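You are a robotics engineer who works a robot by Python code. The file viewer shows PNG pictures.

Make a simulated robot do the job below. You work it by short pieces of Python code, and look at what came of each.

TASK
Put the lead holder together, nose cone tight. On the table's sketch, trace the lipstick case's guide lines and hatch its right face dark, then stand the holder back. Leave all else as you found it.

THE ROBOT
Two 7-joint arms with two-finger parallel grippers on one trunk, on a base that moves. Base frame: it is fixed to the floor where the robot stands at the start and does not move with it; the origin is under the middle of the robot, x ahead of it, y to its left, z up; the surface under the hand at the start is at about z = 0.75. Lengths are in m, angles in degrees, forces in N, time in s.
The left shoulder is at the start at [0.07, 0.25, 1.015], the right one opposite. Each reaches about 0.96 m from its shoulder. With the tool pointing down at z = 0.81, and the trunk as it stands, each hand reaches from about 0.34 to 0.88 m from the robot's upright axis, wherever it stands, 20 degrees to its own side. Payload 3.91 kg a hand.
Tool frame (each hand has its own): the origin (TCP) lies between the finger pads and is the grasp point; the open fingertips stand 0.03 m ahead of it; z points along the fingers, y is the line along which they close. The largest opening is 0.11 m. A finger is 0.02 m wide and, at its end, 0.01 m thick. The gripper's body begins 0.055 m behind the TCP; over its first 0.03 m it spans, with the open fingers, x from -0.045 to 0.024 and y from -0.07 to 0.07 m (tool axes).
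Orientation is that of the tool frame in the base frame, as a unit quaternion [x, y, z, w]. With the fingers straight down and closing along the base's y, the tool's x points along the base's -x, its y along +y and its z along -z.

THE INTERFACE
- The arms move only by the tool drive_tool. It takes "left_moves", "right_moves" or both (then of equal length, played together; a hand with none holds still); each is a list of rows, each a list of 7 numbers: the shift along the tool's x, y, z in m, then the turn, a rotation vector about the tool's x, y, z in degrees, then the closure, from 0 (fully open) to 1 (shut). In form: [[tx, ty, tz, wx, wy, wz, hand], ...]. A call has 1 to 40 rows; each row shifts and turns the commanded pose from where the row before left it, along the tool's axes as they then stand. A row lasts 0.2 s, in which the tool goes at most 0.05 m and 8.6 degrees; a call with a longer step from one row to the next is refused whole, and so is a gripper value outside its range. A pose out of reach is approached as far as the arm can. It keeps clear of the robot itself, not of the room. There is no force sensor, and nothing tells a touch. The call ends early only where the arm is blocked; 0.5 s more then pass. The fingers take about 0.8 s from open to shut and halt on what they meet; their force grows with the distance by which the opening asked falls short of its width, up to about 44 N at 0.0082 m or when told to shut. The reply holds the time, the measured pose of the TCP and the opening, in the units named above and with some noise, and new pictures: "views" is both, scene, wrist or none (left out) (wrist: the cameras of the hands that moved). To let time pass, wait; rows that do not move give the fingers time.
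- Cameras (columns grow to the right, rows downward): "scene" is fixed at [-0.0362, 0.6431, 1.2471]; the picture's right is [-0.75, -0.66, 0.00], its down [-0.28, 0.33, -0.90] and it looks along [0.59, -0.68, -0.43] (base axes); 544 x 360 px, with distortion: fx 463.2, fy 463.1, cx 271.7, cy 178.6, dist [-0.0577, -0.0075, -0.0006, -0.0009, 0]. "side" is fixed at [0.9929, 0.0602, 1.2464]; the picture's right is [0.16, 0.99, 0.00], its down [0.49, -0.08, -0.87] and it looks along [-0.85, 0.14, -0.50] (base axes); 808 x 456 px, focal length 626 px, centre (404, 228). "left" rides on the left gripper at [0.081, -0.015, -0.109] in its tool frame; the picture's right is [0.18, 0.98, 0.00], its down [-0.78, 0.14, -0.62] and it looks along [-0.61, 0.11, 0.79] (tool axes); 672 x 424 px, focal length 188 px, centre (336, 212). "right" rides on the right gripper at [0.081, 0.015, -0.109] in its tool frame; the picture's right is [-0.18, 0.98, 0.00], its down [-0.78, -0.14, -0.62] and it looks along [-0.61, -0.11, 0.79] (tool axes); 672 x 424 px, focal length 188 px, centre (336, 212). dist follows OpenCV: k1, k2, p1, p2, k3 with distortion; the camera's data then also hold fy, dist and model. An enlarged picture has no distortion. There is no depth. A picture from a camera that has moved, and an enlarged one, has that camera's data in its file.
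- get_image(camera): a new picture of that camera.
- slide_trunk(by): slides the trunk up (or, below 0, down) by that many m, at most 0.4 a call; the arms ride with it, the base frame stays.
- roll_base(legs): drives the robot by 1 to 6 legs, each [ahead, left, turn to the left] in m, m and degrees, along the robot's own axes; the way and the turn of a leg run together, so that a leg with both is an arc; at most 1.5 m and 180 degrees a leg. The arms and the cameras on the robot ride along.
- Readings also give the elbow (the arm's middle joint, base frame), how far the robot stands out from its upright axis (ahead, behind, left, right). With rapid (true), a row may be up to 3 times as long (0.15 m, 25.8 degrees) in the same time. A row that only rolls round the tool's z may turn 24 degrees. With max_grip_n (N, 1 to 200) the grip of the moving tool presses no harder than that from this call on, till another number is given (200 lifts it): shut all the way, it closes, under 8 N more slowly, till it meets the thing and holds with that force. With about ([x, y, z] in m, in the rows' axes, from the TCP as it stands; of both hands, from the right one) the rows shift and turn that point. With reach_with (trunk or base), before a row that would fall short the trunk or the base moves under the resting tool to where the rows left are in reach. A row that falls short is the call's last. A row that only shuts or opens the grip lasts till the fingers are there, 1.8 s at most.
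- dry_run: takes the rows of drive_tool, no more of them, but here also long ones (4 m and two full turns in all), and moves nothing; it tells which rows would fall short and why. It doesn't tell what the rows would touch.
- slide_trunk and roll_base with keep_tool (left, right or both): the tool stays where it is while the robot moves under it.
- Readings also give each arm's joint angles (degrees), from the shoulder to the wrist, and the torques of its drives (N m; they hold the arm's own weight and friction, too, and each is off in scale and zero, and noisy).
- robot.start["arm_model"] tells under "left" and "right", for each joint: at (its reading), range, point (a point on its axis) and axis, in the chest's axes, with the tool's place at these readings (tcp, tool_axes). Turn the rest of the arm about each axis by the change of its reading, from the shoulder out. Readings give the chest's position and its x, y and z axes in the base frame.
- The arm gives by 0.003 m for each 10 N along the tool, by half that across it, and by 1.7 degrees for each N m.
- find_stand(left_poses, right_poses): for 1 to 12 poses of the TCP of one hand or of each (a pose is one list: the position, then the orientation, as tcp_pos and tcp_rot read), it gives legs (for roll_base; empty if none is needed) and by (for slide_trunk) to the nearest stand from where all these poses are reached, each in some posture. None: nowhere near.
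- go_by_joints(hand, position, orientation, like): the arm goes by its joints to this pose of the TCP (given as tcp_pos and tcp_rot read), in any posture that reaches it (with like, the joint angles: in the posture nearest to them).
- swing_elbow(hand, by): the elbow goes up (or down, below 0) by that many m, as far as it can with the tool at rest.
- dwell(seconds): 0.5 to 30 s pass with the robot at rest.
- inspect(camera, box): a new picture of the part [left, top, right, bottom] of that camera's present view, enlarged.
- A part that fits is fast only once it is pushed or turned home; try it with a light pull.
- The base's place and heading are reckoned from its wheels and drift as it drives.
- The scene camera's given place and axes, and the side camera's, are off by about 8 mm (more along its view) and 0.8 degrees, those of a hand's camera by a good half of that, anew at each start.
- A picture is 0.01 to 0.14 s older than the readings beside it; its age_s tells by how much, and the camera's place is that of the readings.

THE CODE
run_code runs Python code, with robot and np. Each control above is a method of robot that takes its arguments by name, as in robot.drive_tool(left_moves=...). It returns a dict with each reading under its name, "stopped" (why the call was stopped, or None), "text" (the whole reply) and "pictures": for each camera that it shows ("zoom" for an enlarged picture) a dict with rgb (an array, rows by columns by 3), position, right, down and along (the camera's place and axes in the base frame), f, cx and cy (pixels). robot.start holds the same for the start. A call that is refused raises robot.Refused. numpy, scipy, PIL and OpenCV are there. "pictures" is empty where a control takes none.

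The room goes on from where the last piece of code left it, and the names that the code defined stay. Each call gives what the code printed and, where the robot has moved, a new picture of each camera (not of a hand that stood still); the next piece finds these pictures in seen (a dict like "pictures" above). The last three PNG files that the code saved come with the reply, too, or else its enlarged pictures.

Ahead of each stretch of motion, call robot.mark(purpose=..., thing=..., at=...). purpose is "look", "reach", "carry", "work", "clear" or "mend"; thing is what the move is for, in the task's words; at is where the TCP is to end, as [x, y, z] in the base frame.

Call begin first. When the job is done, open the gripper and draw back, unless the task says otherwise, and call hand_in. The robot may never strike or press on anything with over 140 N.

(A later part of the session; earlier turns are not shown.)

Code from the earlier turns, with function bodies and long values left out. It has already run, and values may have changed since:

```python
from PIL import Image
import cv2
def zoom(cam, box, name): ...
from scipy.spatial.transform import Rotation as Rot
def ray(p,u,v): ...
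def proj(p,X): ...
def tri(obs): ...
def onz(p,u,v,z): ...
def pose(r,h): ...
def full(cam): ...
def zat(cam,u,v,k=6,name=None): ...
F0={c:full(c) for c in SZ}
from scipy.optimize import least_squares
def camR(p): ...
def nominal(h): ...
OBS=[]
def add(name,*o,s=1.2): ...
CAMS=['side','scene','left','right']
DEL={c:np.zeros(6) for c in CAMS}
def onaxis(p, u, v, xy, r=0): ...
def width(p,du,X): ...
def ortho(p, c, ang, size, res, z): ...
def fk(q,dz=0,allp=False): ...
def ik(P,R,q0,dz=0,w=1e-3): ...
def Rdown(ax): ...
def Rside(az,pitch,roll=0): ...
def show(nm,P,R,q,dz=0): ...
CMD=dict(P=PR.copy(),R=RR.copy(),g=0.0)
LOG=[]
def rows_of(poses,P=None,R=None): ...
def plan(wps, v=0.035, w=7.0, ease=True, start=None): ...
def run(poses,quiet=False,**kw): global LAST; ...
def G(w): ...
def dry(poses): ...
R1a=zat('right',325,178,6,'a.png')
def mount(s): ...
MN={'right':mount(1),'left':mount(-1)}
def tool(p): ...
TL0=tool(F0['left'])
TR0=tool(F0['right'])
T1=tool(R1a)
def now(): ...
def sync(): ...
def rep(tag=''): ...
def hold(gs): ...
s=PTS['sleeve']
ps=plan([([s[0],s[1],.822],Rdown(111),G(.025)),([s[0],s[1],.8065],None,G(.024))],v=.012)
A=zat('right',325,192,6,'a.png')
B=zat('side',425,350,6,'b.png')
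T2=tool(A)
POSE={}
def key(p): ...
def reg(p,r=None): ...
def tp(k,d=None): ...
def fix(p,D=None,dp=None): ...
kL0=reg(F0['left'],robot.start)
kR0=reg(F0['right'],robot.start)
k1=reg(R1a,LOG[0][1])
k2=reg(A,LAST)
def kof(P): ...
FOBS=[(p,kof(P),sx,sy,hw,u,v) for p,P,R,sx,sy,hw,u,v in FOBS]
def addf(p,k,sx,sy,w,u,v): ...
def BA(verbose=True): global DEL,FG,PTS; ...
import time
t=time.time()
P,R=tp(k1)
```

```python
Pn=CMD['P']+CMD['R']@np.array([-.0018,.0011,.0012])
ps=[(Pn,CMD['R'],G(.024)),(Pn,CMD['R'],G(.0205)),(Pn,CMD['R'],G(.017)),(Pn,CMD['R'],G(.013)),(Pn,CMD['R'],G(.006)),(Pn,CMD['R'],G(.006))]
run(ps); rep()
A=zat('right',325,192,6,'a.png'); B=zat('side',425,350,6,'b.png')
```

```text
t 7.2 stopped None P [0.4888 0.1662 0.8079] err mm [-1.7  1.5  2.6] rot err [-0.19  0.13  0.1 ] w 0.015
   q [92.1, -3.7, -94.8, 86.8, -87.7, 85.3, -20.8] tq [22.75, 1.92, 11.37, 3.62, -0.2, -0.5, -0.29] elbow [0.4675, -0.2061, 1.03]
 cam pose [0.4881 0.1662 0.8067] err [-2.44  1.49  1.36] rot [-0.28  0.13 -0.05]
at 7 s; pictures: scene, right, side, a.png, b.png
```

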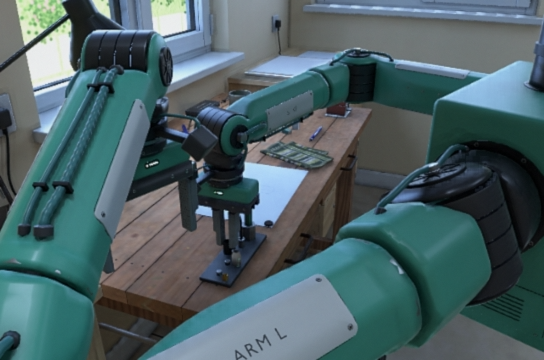

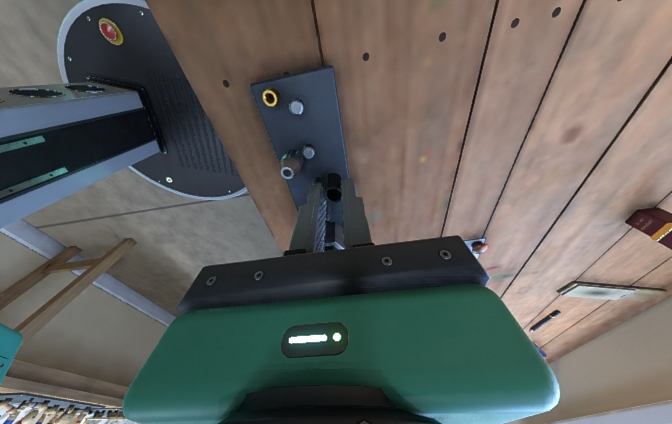

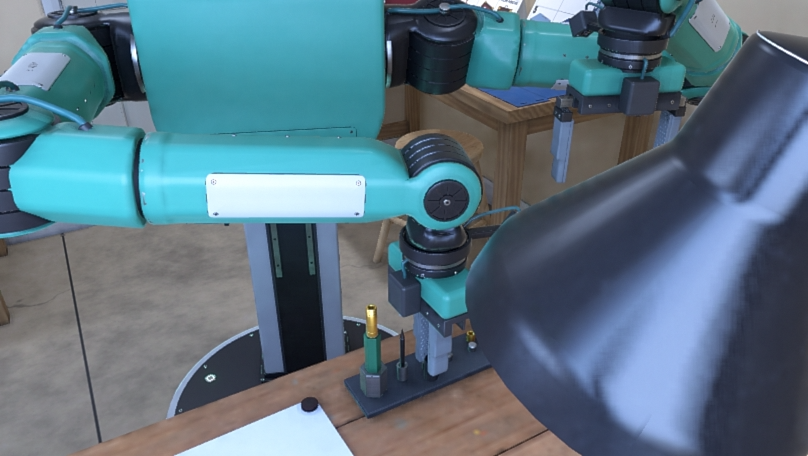

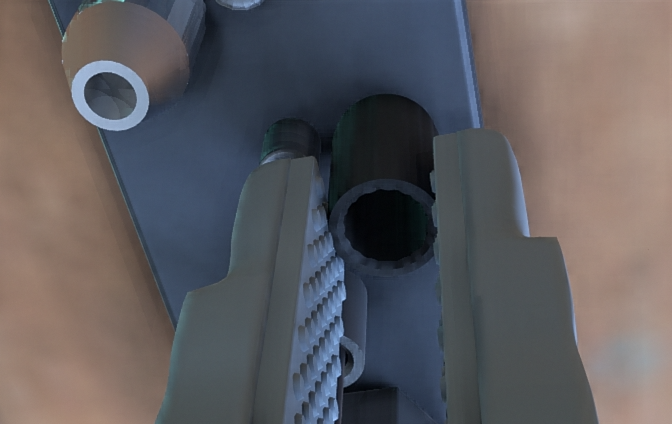

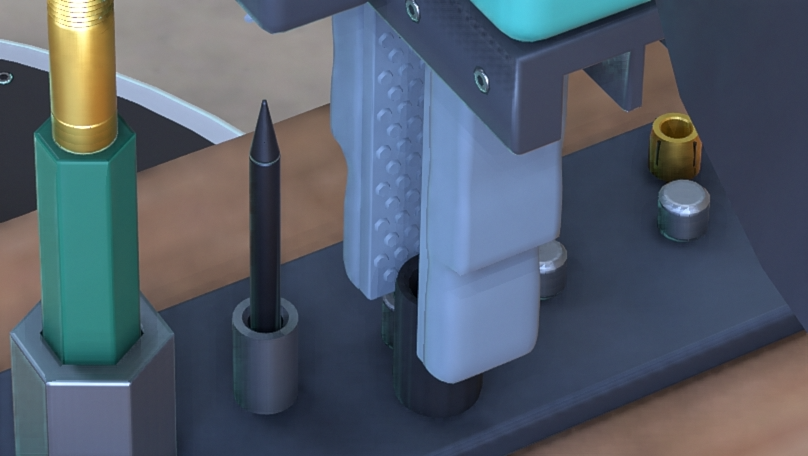

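```python
k3=reg(A,LAST)
CMD['P']=np.array([.4883,.1662,.8072]); CMD['R']=Rot.from_rotvec(np.radians([-.23,.13,0])).as_matrix()@Rdown(111)
st=PTS['stem']
robot.mark(purpose='carry',thing="lead holder's sleeve",at=[st[0],st[1],.882])
ps=plan([([.4883,.1662,.85],Rdown(111),None),([.490,.155,.915],None,None),([st[0]-.001,st[1]+.008,.936],None,None),([st[0],st[1],.930],None,None)],v=.03)
ps+=plan([([st[0],st[1],.921],None,None)],v=.005,start=ps[-1])
run(ps); rep()
A=zat('right',325,180,6,'a.png'); B=zat('side',375,290,6,'b.png'); C=zat('left',105,205,6,'c.png')
```

```text
t 9.5 stopped None P [0.4971 0.1017 0.9173] err mm [-0.3 -0.6 -3.7] rot err [-0.19  0.13  0.1 ] w 0.015
   q [99.7, 5.5, -87.0, 93.3, -80.2, 93.5, -22.7] tq [23.07, 3.79, 11.43, 2.81, -0.23, -0.56, -0.27] elbow [0.4631, -0.2676, 1.0847]
 cam pose [0.4972 0.1006 0.9174] err [-0.25 -1.64 -3.6 ] rot [-0.23  0.08  0.05]
at 10 s; pictures: scene, right, side, a.png, b.png, c.png
```

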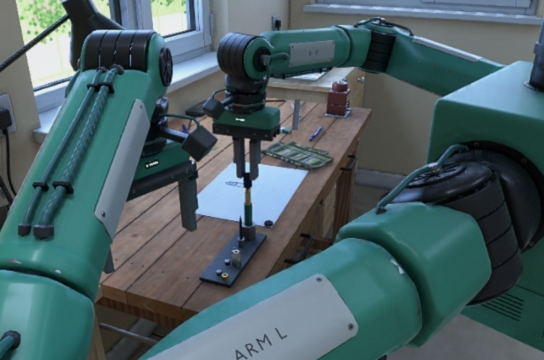

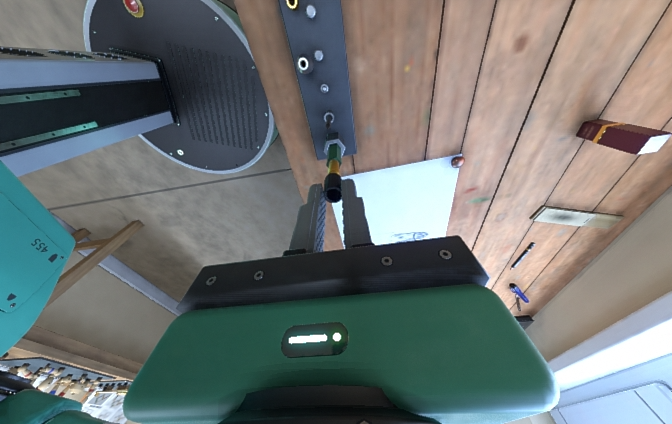

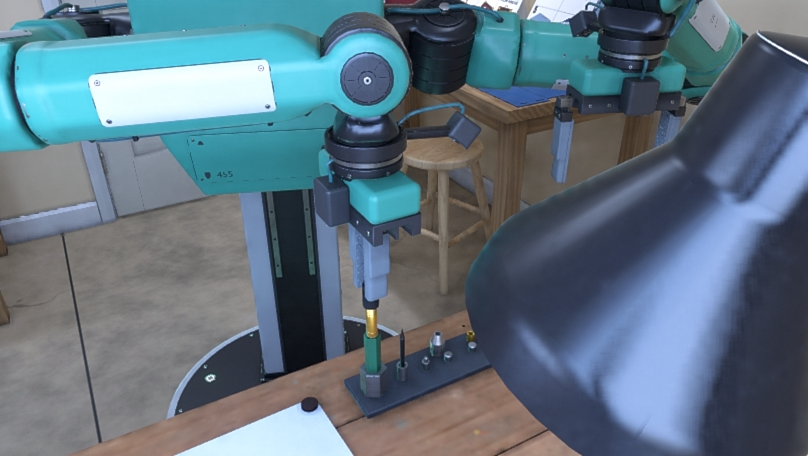

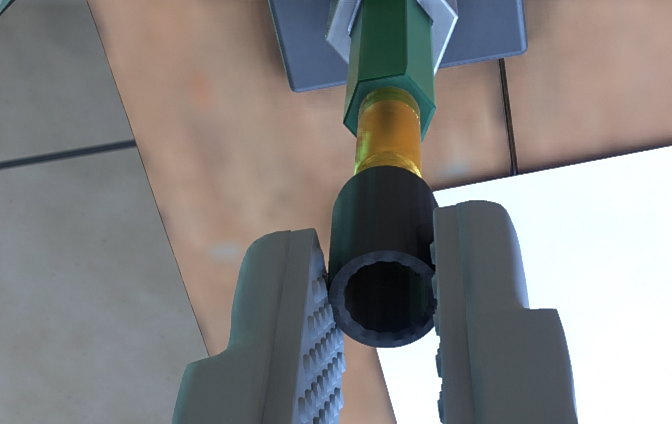

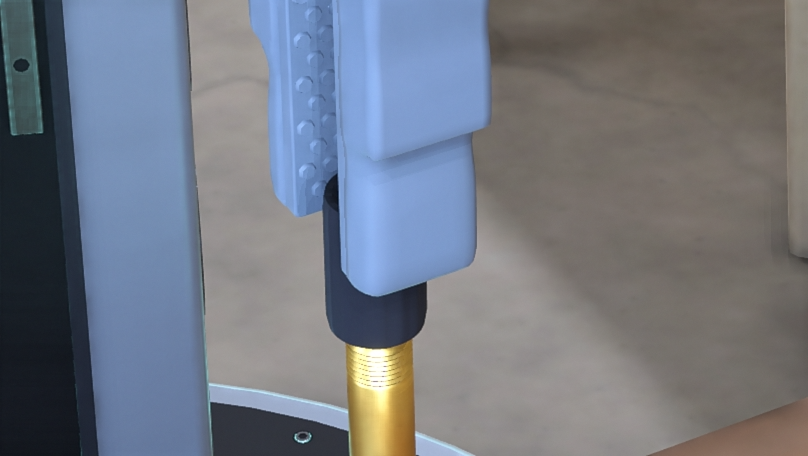

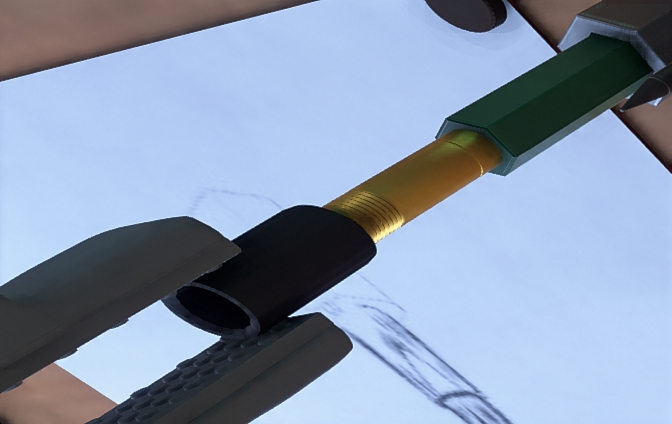

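```python
from scipy.ndimage import map_coordinates, gaussian_filter1d
def sil(p,X,r,L=.003,win=.0014,ax=(0,0,1)):
    # silhouette edges of a cylinder (axis ax through X, radius r): lateral dir, left edge, right edge (m)
    q=fix(p); X=np.array(X,float); ax=np.array(ax,float); n=np.cross(X-q['position'],ax); n/=np.linalg.norm(n)
    s=np.arange(-r-2*win,r+2*win,2e-5); t=np.linspace(-L/2,L/2,15)
    uv=proj(q,X+s[None,:,None]*n+t[:,None,None]*ax)
    im=np.log(p['rgb'].astype(float)+25)
    pr=np.stack([map_coordinates(im[...,c],[uv[...,1]-.5,uv[...,0]-.5],order=1,mode='nearest').mean(0) for c in range(3)],-1)
    g=np.linalg.norm(gaussian_filter1d(pr,6,axis=0,order=1),axis=1)
    out=[]
    for e in(-r,r):
        m=np.abs(s-e)<win; out.append(s[m][np.argmax(g[m])])
    return n,out[0],out[1]
def axis_at(ps,X,r,**k):
    N=[];b=[]
    for p in ps:
        n,a,c=sil(p,X,r,**k); N.append(n[:2]); b.append((a+c)/2); print('    ',p['cam'],'z',round(X[2],4),'n',n[:2].round(2),'mid %.2f dia %.2f'%((a+c)*500,(c-a)*1000))
    return np.array(N),np.array(b)
def circ(p,items,name,scale=1):
    im=cv2.resize(p['rgb'],None,fx=scale,fy=scale,interpolation=cv2.INTER_CUBIC).copy(); q=fix(p); a=np.linspace(0,2*np.pi,48,endpoint=False)
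    for X,r,col in items:
        for uv in proj(q,np.array(X)+r*np.stack([np.cos(a),np.sin(a),0*a],1)): cv2.circle(im,(int(uv[0]*scale),int(uv[1]*scale)),1,col,-1)
    Image.fromarray(im).save(name)
k4=reg(A,LAST)
print('stem');N,b0=axis_at([A,B,C],[*st[:2],.848],.0055)
print('stem');N,b0b=axis_at([A,B,C],[*st[:2],.856],.0055)
print('sleeve');N,b1=axis_at([A,B,C],[*st[:2],.871],.0083)
print(np.linalg.lstsq(N,b1-b0,rcond=None)[0]*1000)
circ(B,[([*st[:2],.868],.0083,(255,0,0)),([*st[:2],.833],.0056,(0,0,255))],'a.png')
circ(A,[([*st[:2],.868],.0083,(255,0,0)),([*st[:2],.8935],.0083,(255,0,0)),([*st[:2],.833],.0056,(0,0,255))],'b.png')
```

```text
stem
     right z 0.848 n [-0.98 -0.17] mid 0.74 dia 10.92
     side z 0.848 n [0.08 1.  ] mid -0.00 dia 10.96
     left z 0.848 n [-0.81 -0.59] mid -0.11 dia 10.98
stem
     right z 0.856 n [-0.98 -0.17] mid 0.69 dia 10.22
     side z 0.856 n [0.08 1.  ] mid -0.07 dia 11.06
     left z 0.856 n [-0.81 -0.59] mid -0.08 dia 11.00
sleeve
     right z 0.871 n [-0.98 -0.17] mid 1.11 dia 16.02
     side z 0.871 n [0.08 1.  ] mid -0.32 dia 16.48
     left z 0.871 n [-0.81 -0.59] mid 0.15 dia 16.14
[-0.2544 -0.2556]
at 10 s; pictures: a.png, b.png
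```

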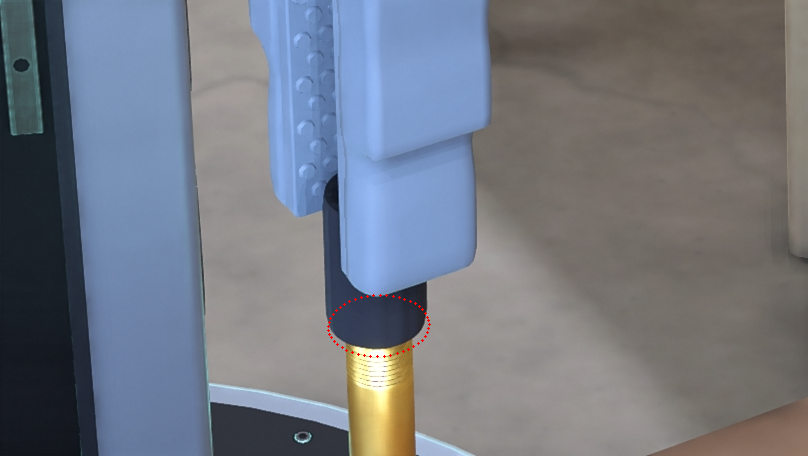

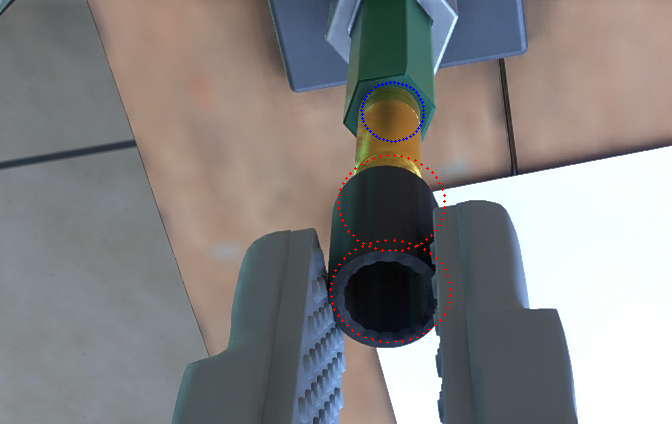

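```python
def step(d,n,g=None,R=None):
    P=CMD['P'];g=CMD['g'] if g is None else g;R=CMD['R'] if R is None else R
    return [(P+np.array(d)*(i+1)/n,R,g) for i in range(n)]
def seq(ds,g=None):
    P=CMD['P'].copy();out=[]
    for d in ds:
        P=P+np.array(d[:3])/1000; out.append((P,CMD['R'],d[3] if len(d)>3 else (out[-1][2] if out else CMD['g'])))
    return out
run(seq([(.25,.26,-.5),(0,0,-1.5),(0,0,-2),(0,0,-3),(0,0,-5),(0,0,-6),(0,0,-6),(0,0,-4)])); rep()
A=zat('right',325,180,6,'a.png'); B=zat('side',375,320,6,'b.png')
```

```text
t 11.4 stopped None P [0.4986 0.1018 0.8916] err mm [ 0.9 -0.7 -1.4] rot err [-0.19  0.13  0.1 ] w 0.0149
   q [97.8, 5.6, -88.6, 94.0, -82.2, 91.7, -22.5] tq [22.96, 3.55, 11.29, 3.15, -0.26, -0.53, -0.3] elbow [0.4676, -0.2693, 1.0727]
 cam pose [0.4975 0.1015 0.8922] err [-0.22 -1.   -0.8 ] rot [-0.25  0.18  0.16]
at 11 s; pictures: scene, right, side, a.png, b.png
```

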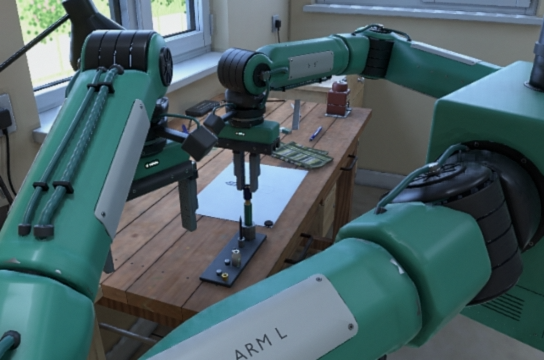

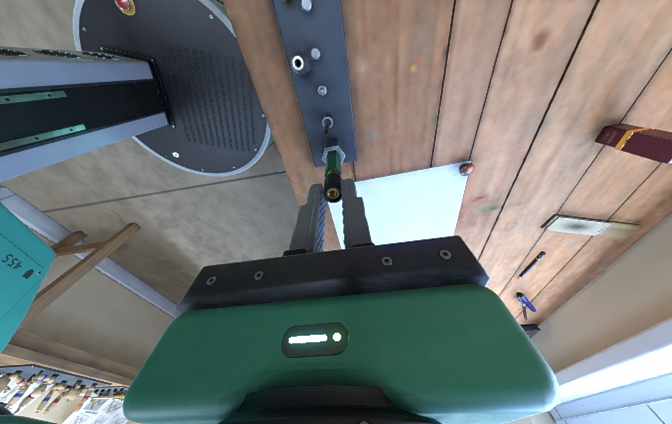

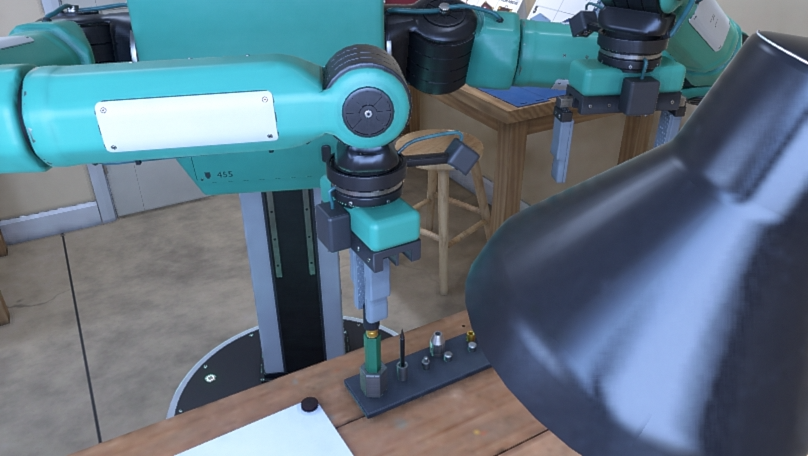

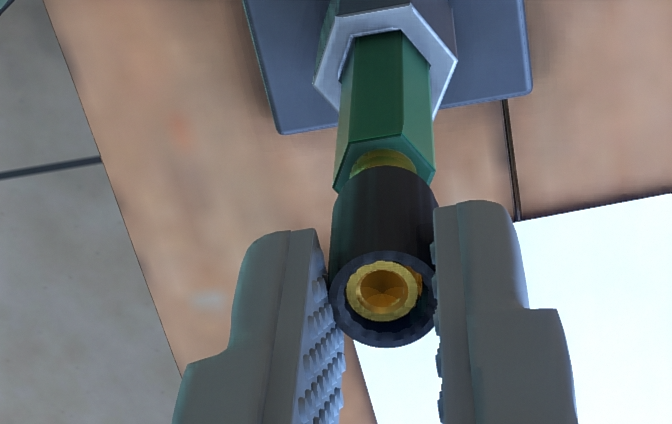

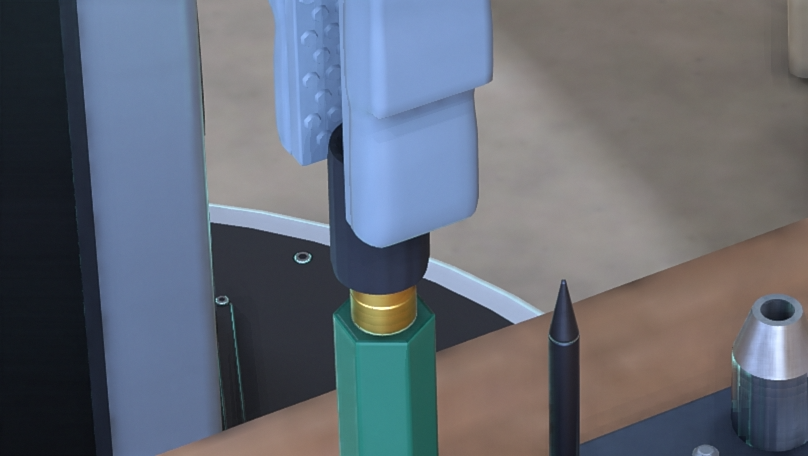

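```python
print(onaxis(B,381,294,st,.0078))
robot.mark(purpose='work',thing="lead holder's sleeve",at=[st[0],st[1],.8815])
run(seq([(0,0,-3),(0,0,-3),(0,0,-3),(0,0,-2.5),(0,0,-2),(0,0,-1)])); rep()
A=zat('right',325,180,6,'a.png'); B=zat('side',375,320,6,'b.png')
```

```text
0.8432635809477171
t 12.8 stopped None P [0.498  0.1013 0.8822] err mm [ 0.3 -1.2  3.7] rot err [-0.06 -0.09  0.03] w 0.0149
   q [96.9, 5.6, -89.3, 94.3, -83.2, 90.8, -22.4] tq [18.76, 3.06, 8.28, 3.54, -0.1, -0.35, -0.34] elbow [0.4667, -0.2692, 1.0653]
 cam pose [0.4978 0.1011 0.8812] err [ 0.14 -1.43  2.7 ] rot [-0.05 -0.14  0.14]
at 13 s; pictures: scene, right, side, a.png, b.png
```

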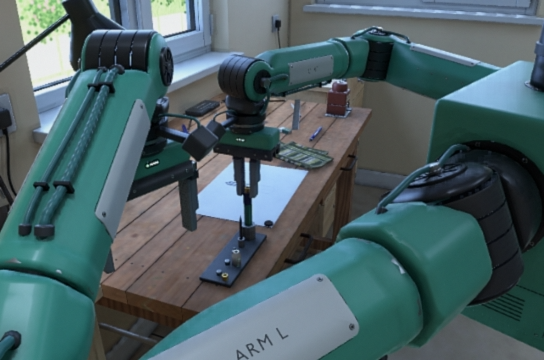

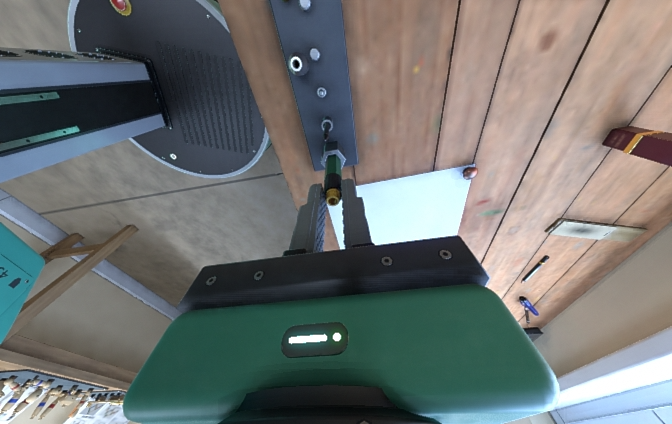

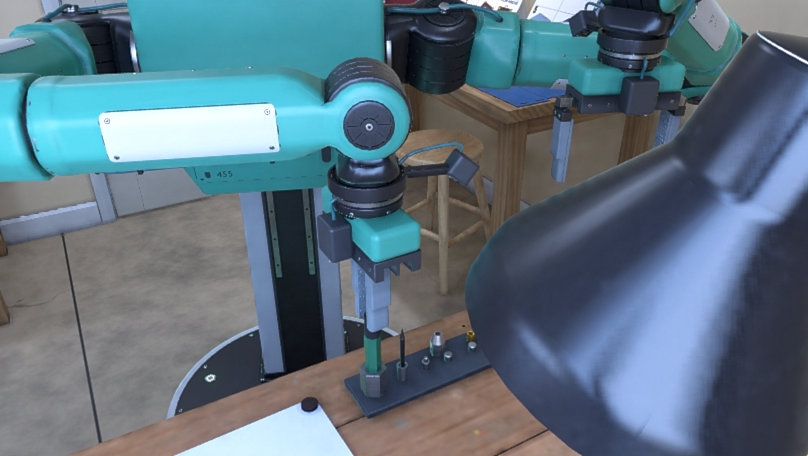

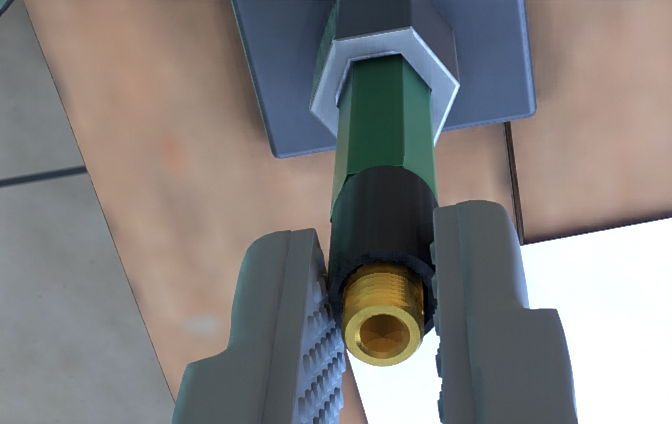

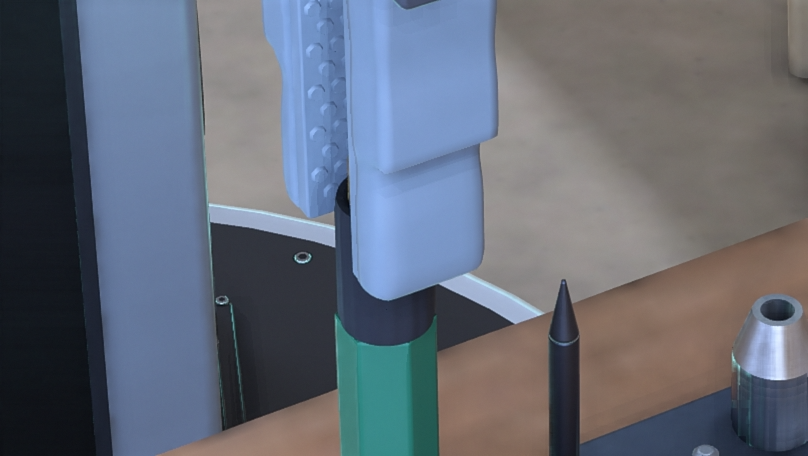

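```python
ld=PTS['leadtip']
robot.mark(purpose='clear',thing="lead holder's sleeve",at=[st[0],st[1],.886])
run(seq([(0,0,2,G(.012)),(0,0,1,G(.019)),(0,0,1,G(.025)),(0,0,3,G(.026))]),quiet=True)
robot.mark(purpose='reach',thing="lead holder's lead",at=[ld[0],ld[1],.833])
ps=plan([([ld[0]+.003,ld[1]-.007,.878],None,G(.024)),([ld[0],ld[1]+.0004,.856],None,G(.018)),([ld[0],ld[1]+.0004,.833],None,G(.015))],v=.014)
run(ps); rep()
A=zat('right',325,185,6,'a.png'); B=zat('side',390,335,6,'b.png'); C=zat('left',150,185,6,'c.png')
```

```text
t 16.4 stopped None P [0.485  0.1358 0.8303] err mm [-0.1  0.5 -2.7] rot err [-0.13 -0.19  0.1 ] w 0.015
   q [94.1, 0.8, -93.1, 92.1, -86.4, 86.8, -20.0] tq [22.74, 2.98, 11.38, 3.34, -0.22, -0.56, -0.32] elbow [0.4674, -0.2343, 1.0415]
 cam pose [0.4857 0.135  0.8302] err [ 0.63 -0.29 -2.76] rot [-0.15 -0.09  0.13]
at 16 s; pictures: scene, right, side, a.png, b.png, c.png
```

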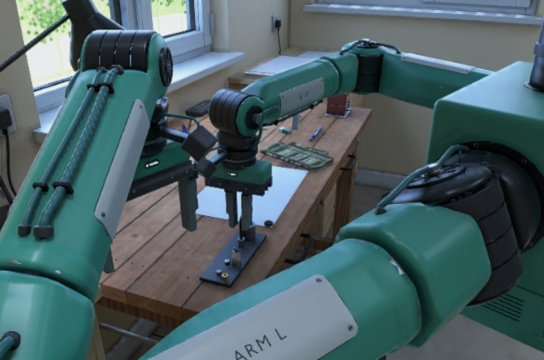

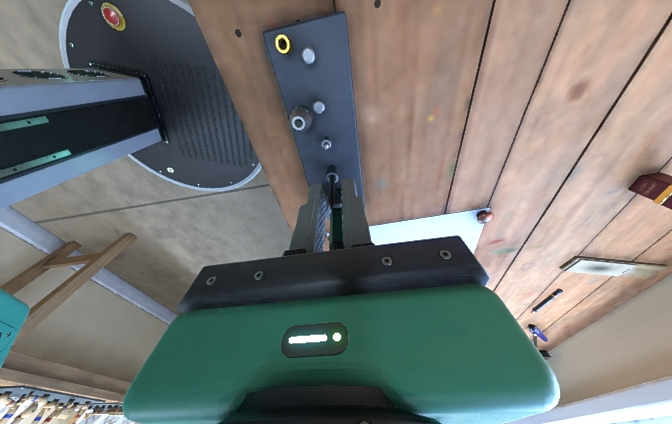

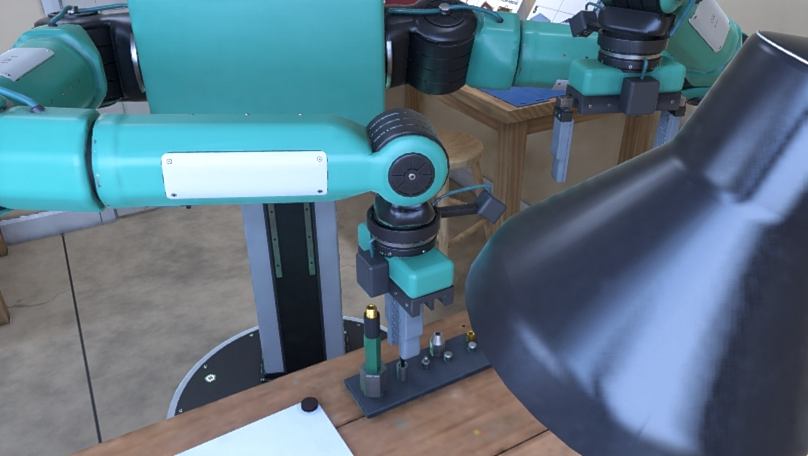

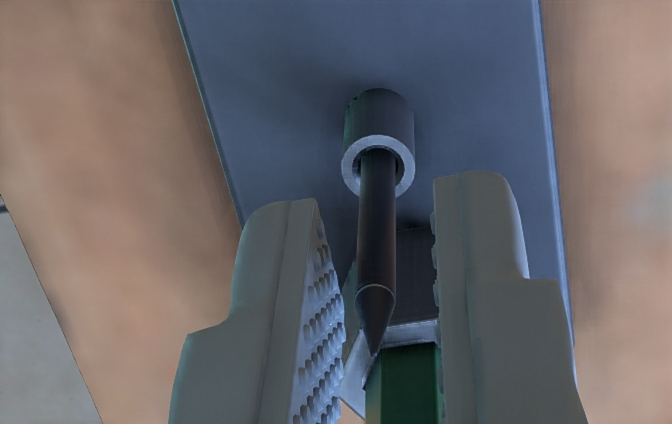

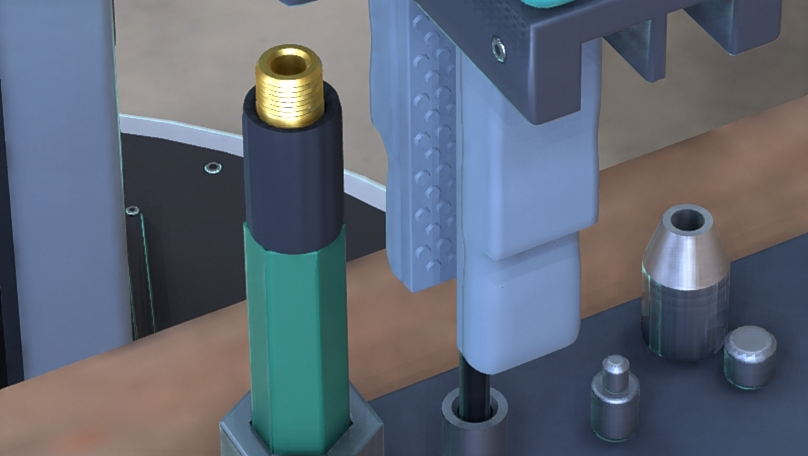

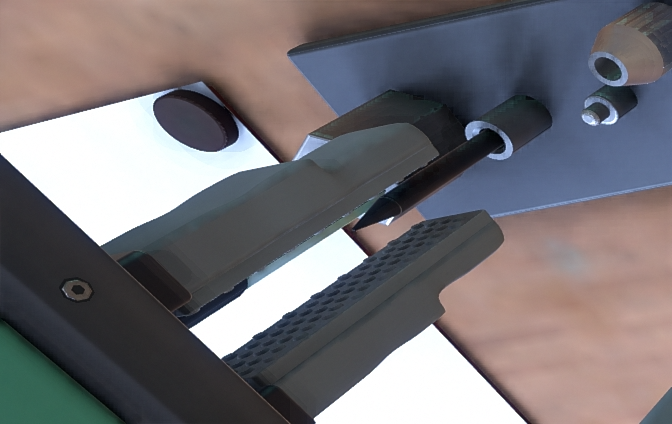

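```python
def loc(k,obs,fobs=(),keep=True):
    def res(d):
        r=[];P,R=tp(k,d)
        for n,p,u,v in obs: r+=list((proj(fix(p,None,{k:d}),PTS[n])-[u,v])/1.2)
        for p,sx,sy,w,u,v in fobs: r+=list((proj(fix(p),P+R@np.array([sx*FG[0],sy*(w/2+FG[1]),FG[2]]))-[u,v])/2)
        return np.r_[r,d[:3]/.0005,d[3:]/np.radians(.12)]
    s=least_squares(res,POSE[k]['d'],x_scale=1e-3); POSE[k]['d']=s.x; P,R=tp(k)
    if keep:
        for n,p,u,v in obs: add(n,(p,u,v))
        for p,sx,sy,w,u,v in fobs: addf(p,k,sx,sy,w,u,v)
    print('res',s.fun.round(1)); print('true',P,'minus cmd',((P-CMD['P'])*1000).round(2),'rot',np.degrees(Rot.from_matrix(R@CMD['R'].T).as_rotvec()).round(2))
    return P,R
k5=reg(A,LAST)
P,R=loc(k5,[('leadtip',A,374,358),('leadsock',A,378,166.5)],[(B,-1,-1,.015,414,291)])
print('lead tip in tool',R.T@(PTS['leadtip']-P),'sock',R.T@(PTS['leadsock']-P))
```

```text
res [ 0.8 -0.8  0.1  1.3 -1.1  1.6  1.8  1.4  1.7 -0.5 -0.  -0.1]
true [0.4863 0.1361 0.8311] minus cmd [ 1.15  0.84 -1.87] rot [-0.2  -0.14  0.11]
lead tip in tool [-0.0007 -0.0015  0.005 ] sock [-0.0003 -0.0017  0.0551]
at 16 s; pictures: none, as the robot has not moved
```

```python
Pn=CMD['P']+CMD['R']@np.array([-.0005,-.0015,-.0015])
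run([(Pn,CMD['R'],G(.015)),(Pn,CMD['R'],G(.011)),(Pn,CMD['R'],G(.007)),(Pn,CMD['R'],1.0),(Pn,CMD['R'],1.0)],max_grip_n=12); rep()
A=zat('right',325,185,6,'a.png'); B=zat('side',390,345,6,'b.png')
```

```text
t 18.0 stopped None P [0.4847 0.1349 0.8325] err mm [ 0.8  0.6 -2. ] rot err [-0.06  0.32  0.19] w 0.0049
   q [94.0, 1.0, -92.9, 92.3, -85.9, 86.9, -20.1] tq [22.85, 2.31, 11.42, 3.45, -0.19, -0.48, -0.3] elbow [0.4666, -0.236, 1.0435]
 cam pose [0.4842 0.1331 0.8322] err [ 0.36 -1.12 -2.28] rot [-0.02  0.4   0.15]
at 18 s; pictures: scene, right, side, a.png, b.png
```

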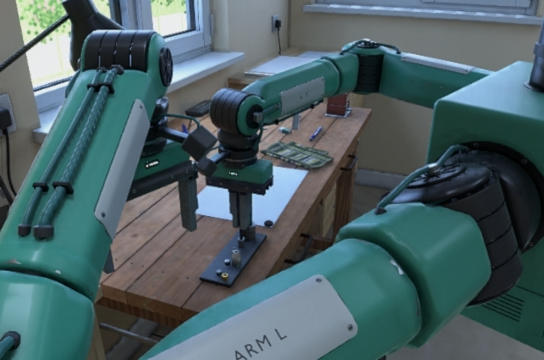

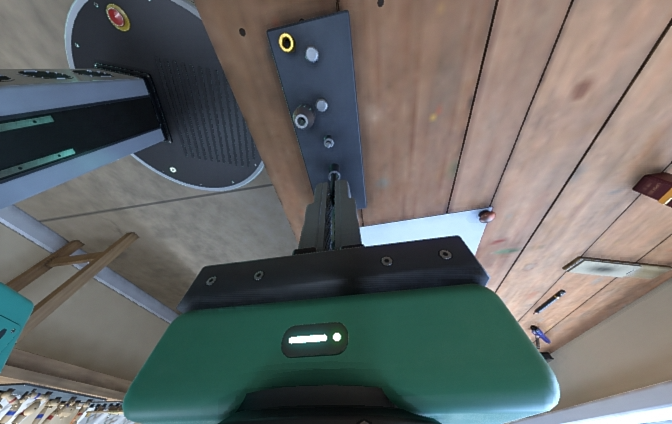

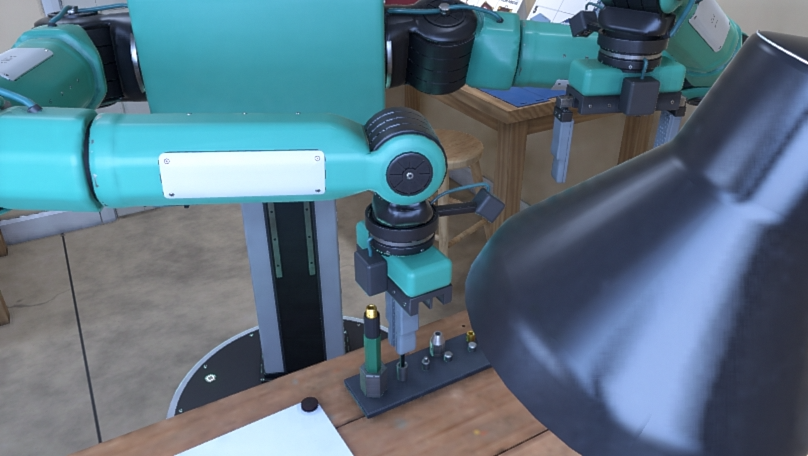

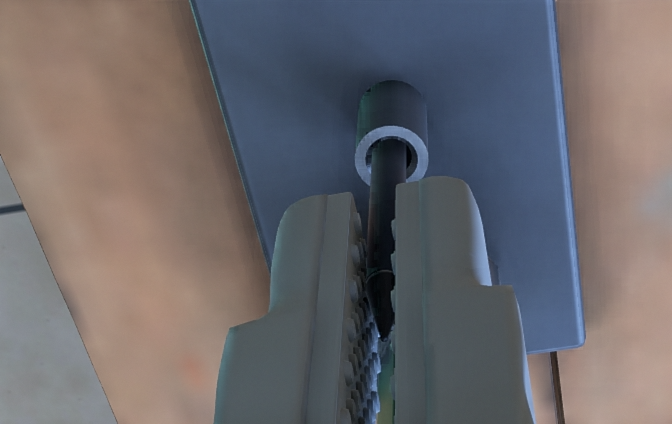

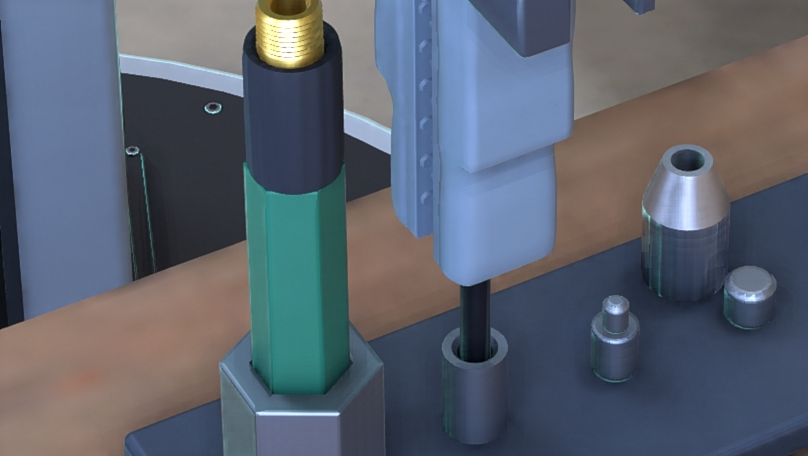

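```python
robot.mark(purpose='carry',thing="lead holder's lead",at=[st[0],st[1],.912])
c=CMD['P']
ps=plan([([c[0],c[1],.87],None,None),([c[0]+.001,c[1]-.002,.935],None,None),([c[0]+.006,c[1]-.016,.958],None,None),([st[0]-.0006,st[1]+.0006,.958],None,None)],v=.025)
CM=ps[-1][0]
ps+=[(CM-[0,0,d],ps[-1][1],1.0) for d in (.003,.006,.008,.0085)]
run(ps); rep()
A=zat('right',325,170,6,'a.png'); B=zat('side',372,285,6,'b.png'); C=zat('left',85,215,6,'c.png')
```

```text
t 20.7 stopped None P [0.4975 0.1047 0.9474] err mm [ 0.7  1.8 -2.1] rot err [-0.06  0.32  0.19] w 0.0049
   q [101.9, 5.0, -85.0, 91.7, -77.8, 95.5, -23.3] tq [22.75, 3.23, 11.06, 2.06, -0.24, -0.47, -0.29] elbow [0.4601, -0.2679, 1.1006]
 cam pose [0.4984 0.1026 0.9479] err [ 1.59 -0.26 -1.65] rot [-0.03  0.36  0.1 ]
at 21 s; pictures: scene, right, side, a.png, b.png, c.png
```

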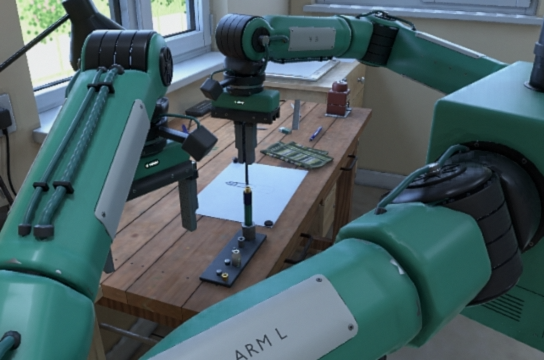

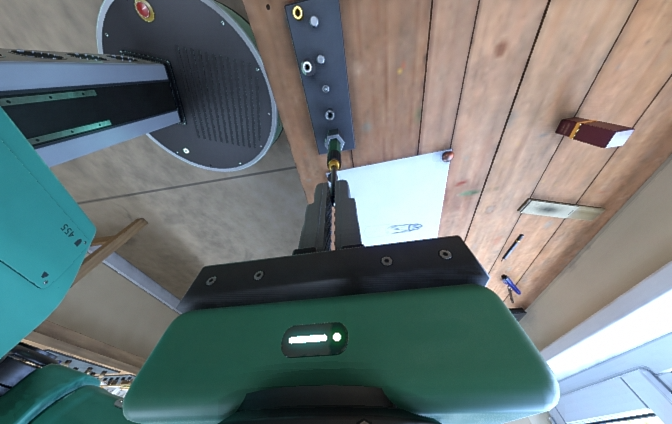

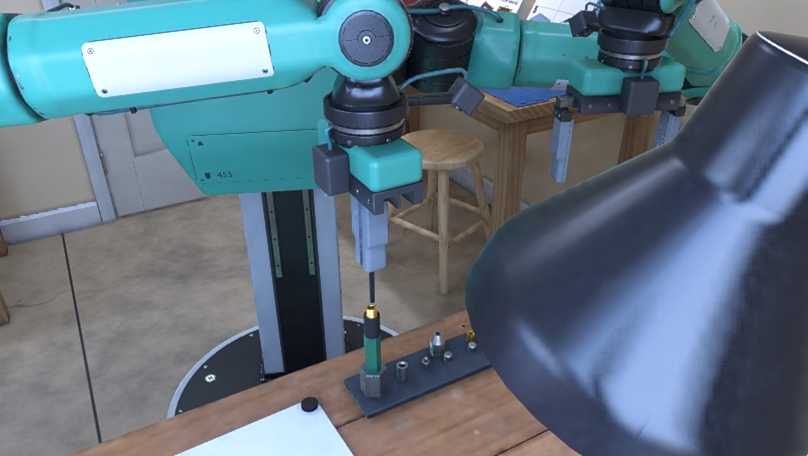

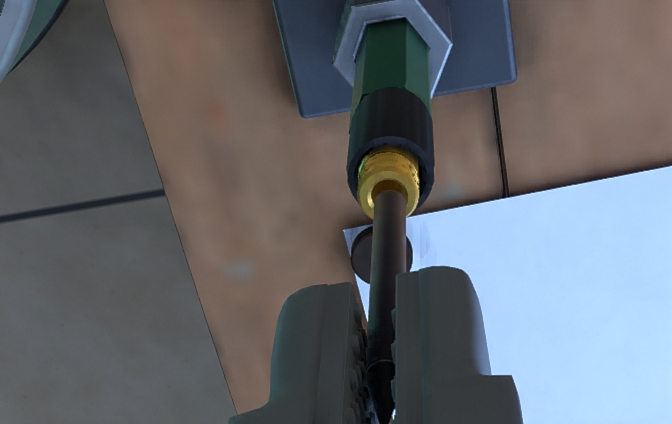

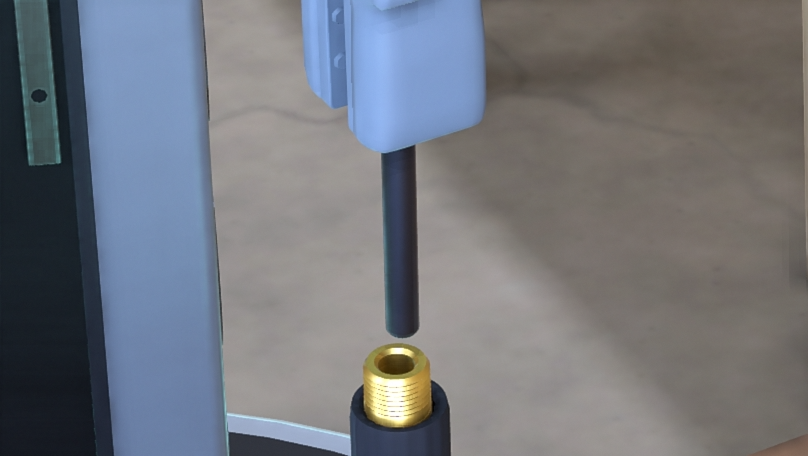

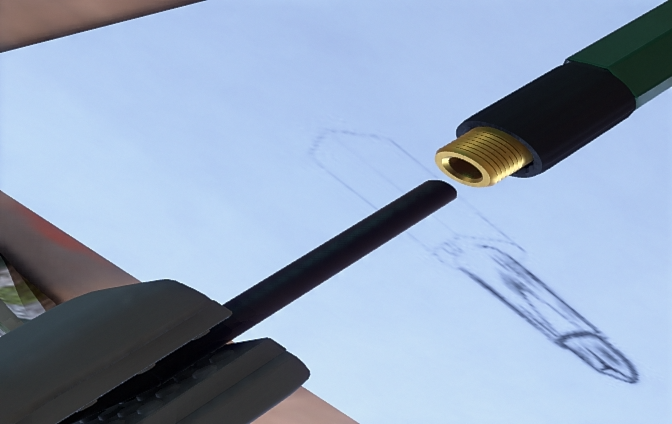

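```python
k6=reg(A,LAST)
print('sleeve');N,b0=axis_at([A,B,C],[*st[:2],.848],.0083)
for p,uv in ((A,(388.5,194)),(B,(396,361.5)),(C,(465,168))):
    q=onz(fix(p),*uv,st[2]); n=N[[A,B,C].index(p) if False else {'right':0,'side':1,'left':2}[p['cam']]]; print('stem top lateral',p['cam'],(q[:2]-st[:2])@n*1000)
_,b1=axis_at([A,B,C],[st[0],st[1]+.001,.878],.00265,win=.0018)
_,b2=axis_at([A,B,C],[st[0],st[1]+.001,.899],.00265,win=.0018)
b1=b1+N@[0,.001];b2=b2+N@[0,.001]
print(b0*1000,b1*1000,b2*1000)
print(np.linalg.lstsq(N,b1-b0,rcond=None)[0]*1000,np.linalg.lstsq(N,b2-b0,rcond=None)[0]*1000)
print('lead bottom',onaxis(B,403,338,st,.0025))
```

```text
sleeve
     right z 0.848 n [-0.99 -0.16] mid -0.50 dia 16.56
     side z 0.848 n [0.08 1.  ] mid 0.17 dia 16.66
     left z 0.848 n [-0.81 -0.59] mid -0.67 dia 16.34
stem top lateral right -0.20597663780674658
stem top lateral side -0.16974988967665827
stem top lateral left -0.1506091328367058
     right z 0.878 n [-0.99 -0.16] mid -0.40 dia 5.50
     side z 0.878 n [0.09 1.  ] mid 0.10 dia 5.46
     left z 0.878 n [-0.81 -0.59] mid -0.70 dia 5.38
     right z 0.899 n [-0.99 -0.16] mid 0.49 dia 4.00
     side z 0.899 n [0.09 1.  ] mid 0.25 dia 5.44
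     left z 0.899 n [-0.81 -0.59] mid -0.72 dia 5.38
[-0.5   0.17 -0.67] [-0.5557  1.0964 -1.2891] [ 0.3343  1.2464 -1.3091]
[-0.0357  0.9691] [-0.7187  1.3432]
lead bottom 0.873376054327462
at 21 s; pictures: none, as the robot has not moved
```

```python
run(seq([(-.3,-1.2,-1.5),(0,0,-1.5),(0,0,-1)])); rep()
A=zat('right',325,170,6,'a.png'); B=zat('side',372,285,6,'b.png'); C=zat('left',85,215,6,'c.png')
k7=reg(A,LAST)
print('stem');N,b0=axis_at([A,B,C],[*st[:2],.8635],.0055,L=.002,win=.0008)
_,b1=axis_at([A,B,C],[st[0],st[1],.876],.00265)
print((b1-b0)*1000,np.linalg.lstsq(N,b1-b0,rcond=None)[0]*1000)
```

```text
t 21.6 stopped None P [0.4972 0.1009 0.9432] err mm [ 0.7 -0.8 -2.3] rot err [-0.06  0.32  0.19] w 0.0049
   q [101.6, 5.5, -85.2, 92.4, -78.0, 95.2, -23.2] tq [22.75, 2.86, 11.13, 2.43, -0.23, -0.52, -0.26] elbow [0.462, -0.2702, 1.0995]
 cam pose [0.4959 0.1007 0.9434] err [-0.68 -0.94 -2.15] rot [0.02 0.44 0.16]
stem
     right z 0.8635 n [-0.98 -0.18] mid 0.65 dia 11.26
     side z 0.8635 n [0.08 1.  ] mid -0.13 dia 10.98
     left z 0.8635 n [-0.81 -0.59] mid -0.20 dia 11.00
     right z 0.876 n [-0.98 -0.18] mid 0.87 dia 4.40
     side z 0.876 n [0.08 1.  ] mid -1.39 dia 5.32
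     left z 0.876 n [-0.81 -0.59] mid 0.97 dia 5.36
[ 0.22 -1.26  1.17] [-0.1662 -1.3574]
at 22 s; pictures: scene, right, side, a.png, b.png, c.png
```

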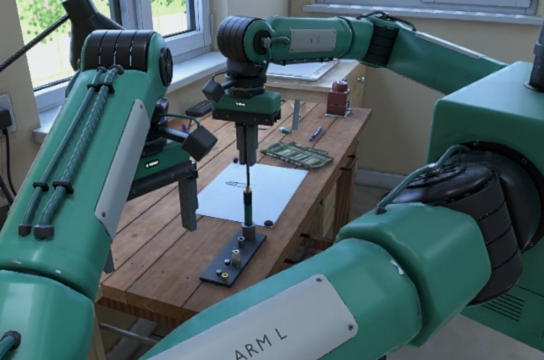

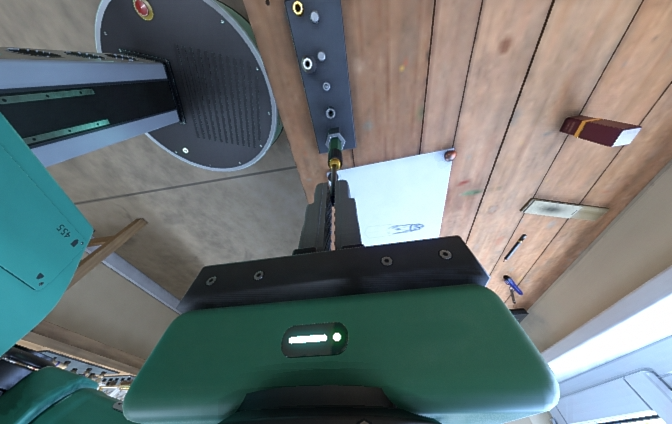

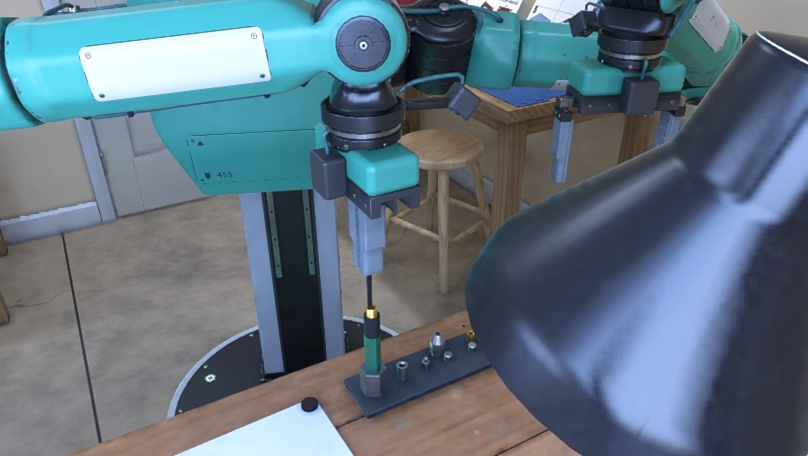

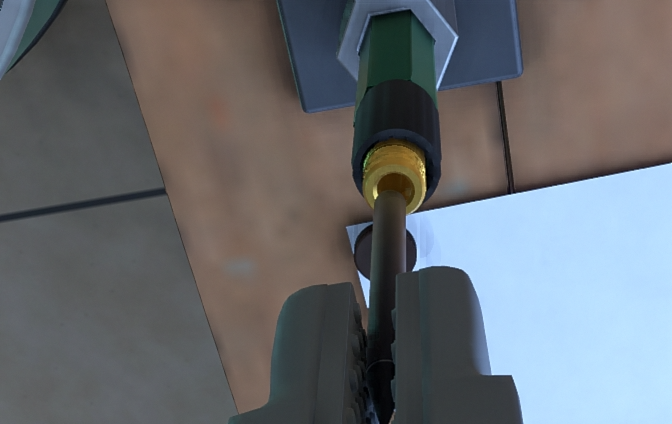

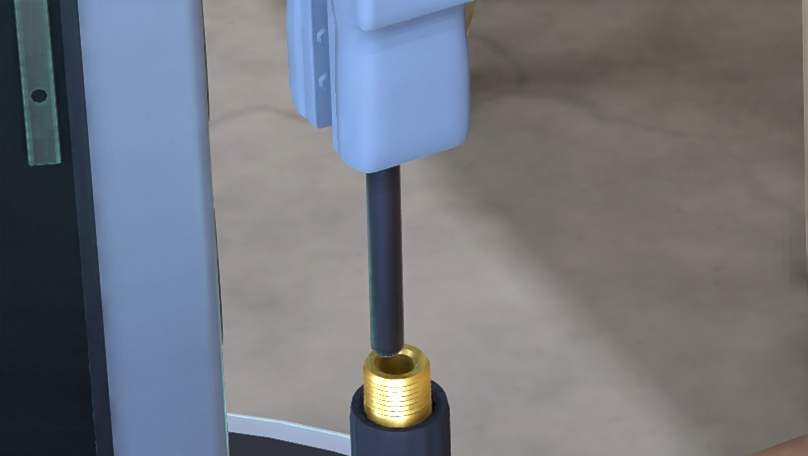

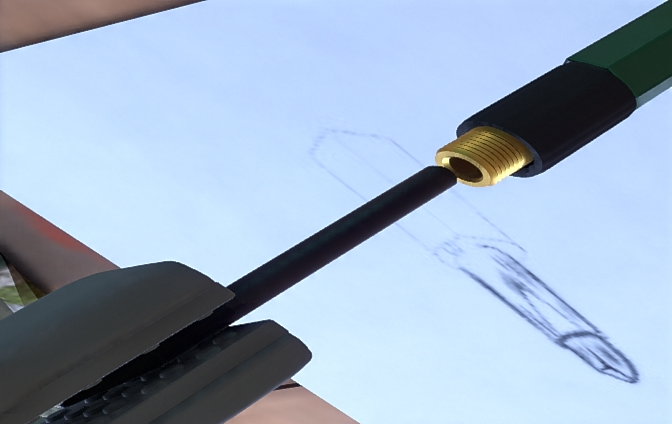

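```python
run(seq([(.5,1.2,0),(0,0,-.5),(0,0,0),(0,0,0)])); rep()
A=zat('right',325,170,6,'a.png'); B=zat('side',372,285,6,'b.png'); C=zat('left',85,215,6)
k7=reg(A,LAST)
print('stem');N,b0=axis_at([B,C],[*st[:2],.8635],.0055,L=.002,win=.0008)
_,b1=axis_at([B,C],[st[0],st[1],.876],.00265)
print((b1-b0)*1000,np.linalg.lstsq(N,b1-b0,rcond=None)[0]*1000)
```

```text
t 22.5 stopped None P [0.498  0.1018 0.9432] err mm [ 1.  -1.1 -1.8] rot err [-0.06  0.32  0.19] w 0.0049
   q [101.6, 5.3, -85.2, 92.1, -78.1, 95.3, -23.3] tq [22.77, 3.91, 11.26, 2.39, -0.17, -0.49, -0.3] elbow [0.4609, -0.2692, 1.0972]
 cam pose [0.4983 0.1006 0.9438] err [ 1.21 -2.25 -1.15] rot [-0.09  0.28  0.15]
stem
     side z 0.8635 n [0.08 1.  ] mid -0.13 dia 10.98
     left z 0.8635 n [-0.81 -0.59] mid -0.13 dia 10.98
     side z 0.876 n [0.08 1.  ] mid -0.26 dia 5.46
     left z 0.876 n [-0.81 -0.59] mid -0.31 dia 5.36
[-0.13 -0.18] [ 0.3389 -0.1592]
at 23 s; pictures: scene, side, a.png, b.png
```

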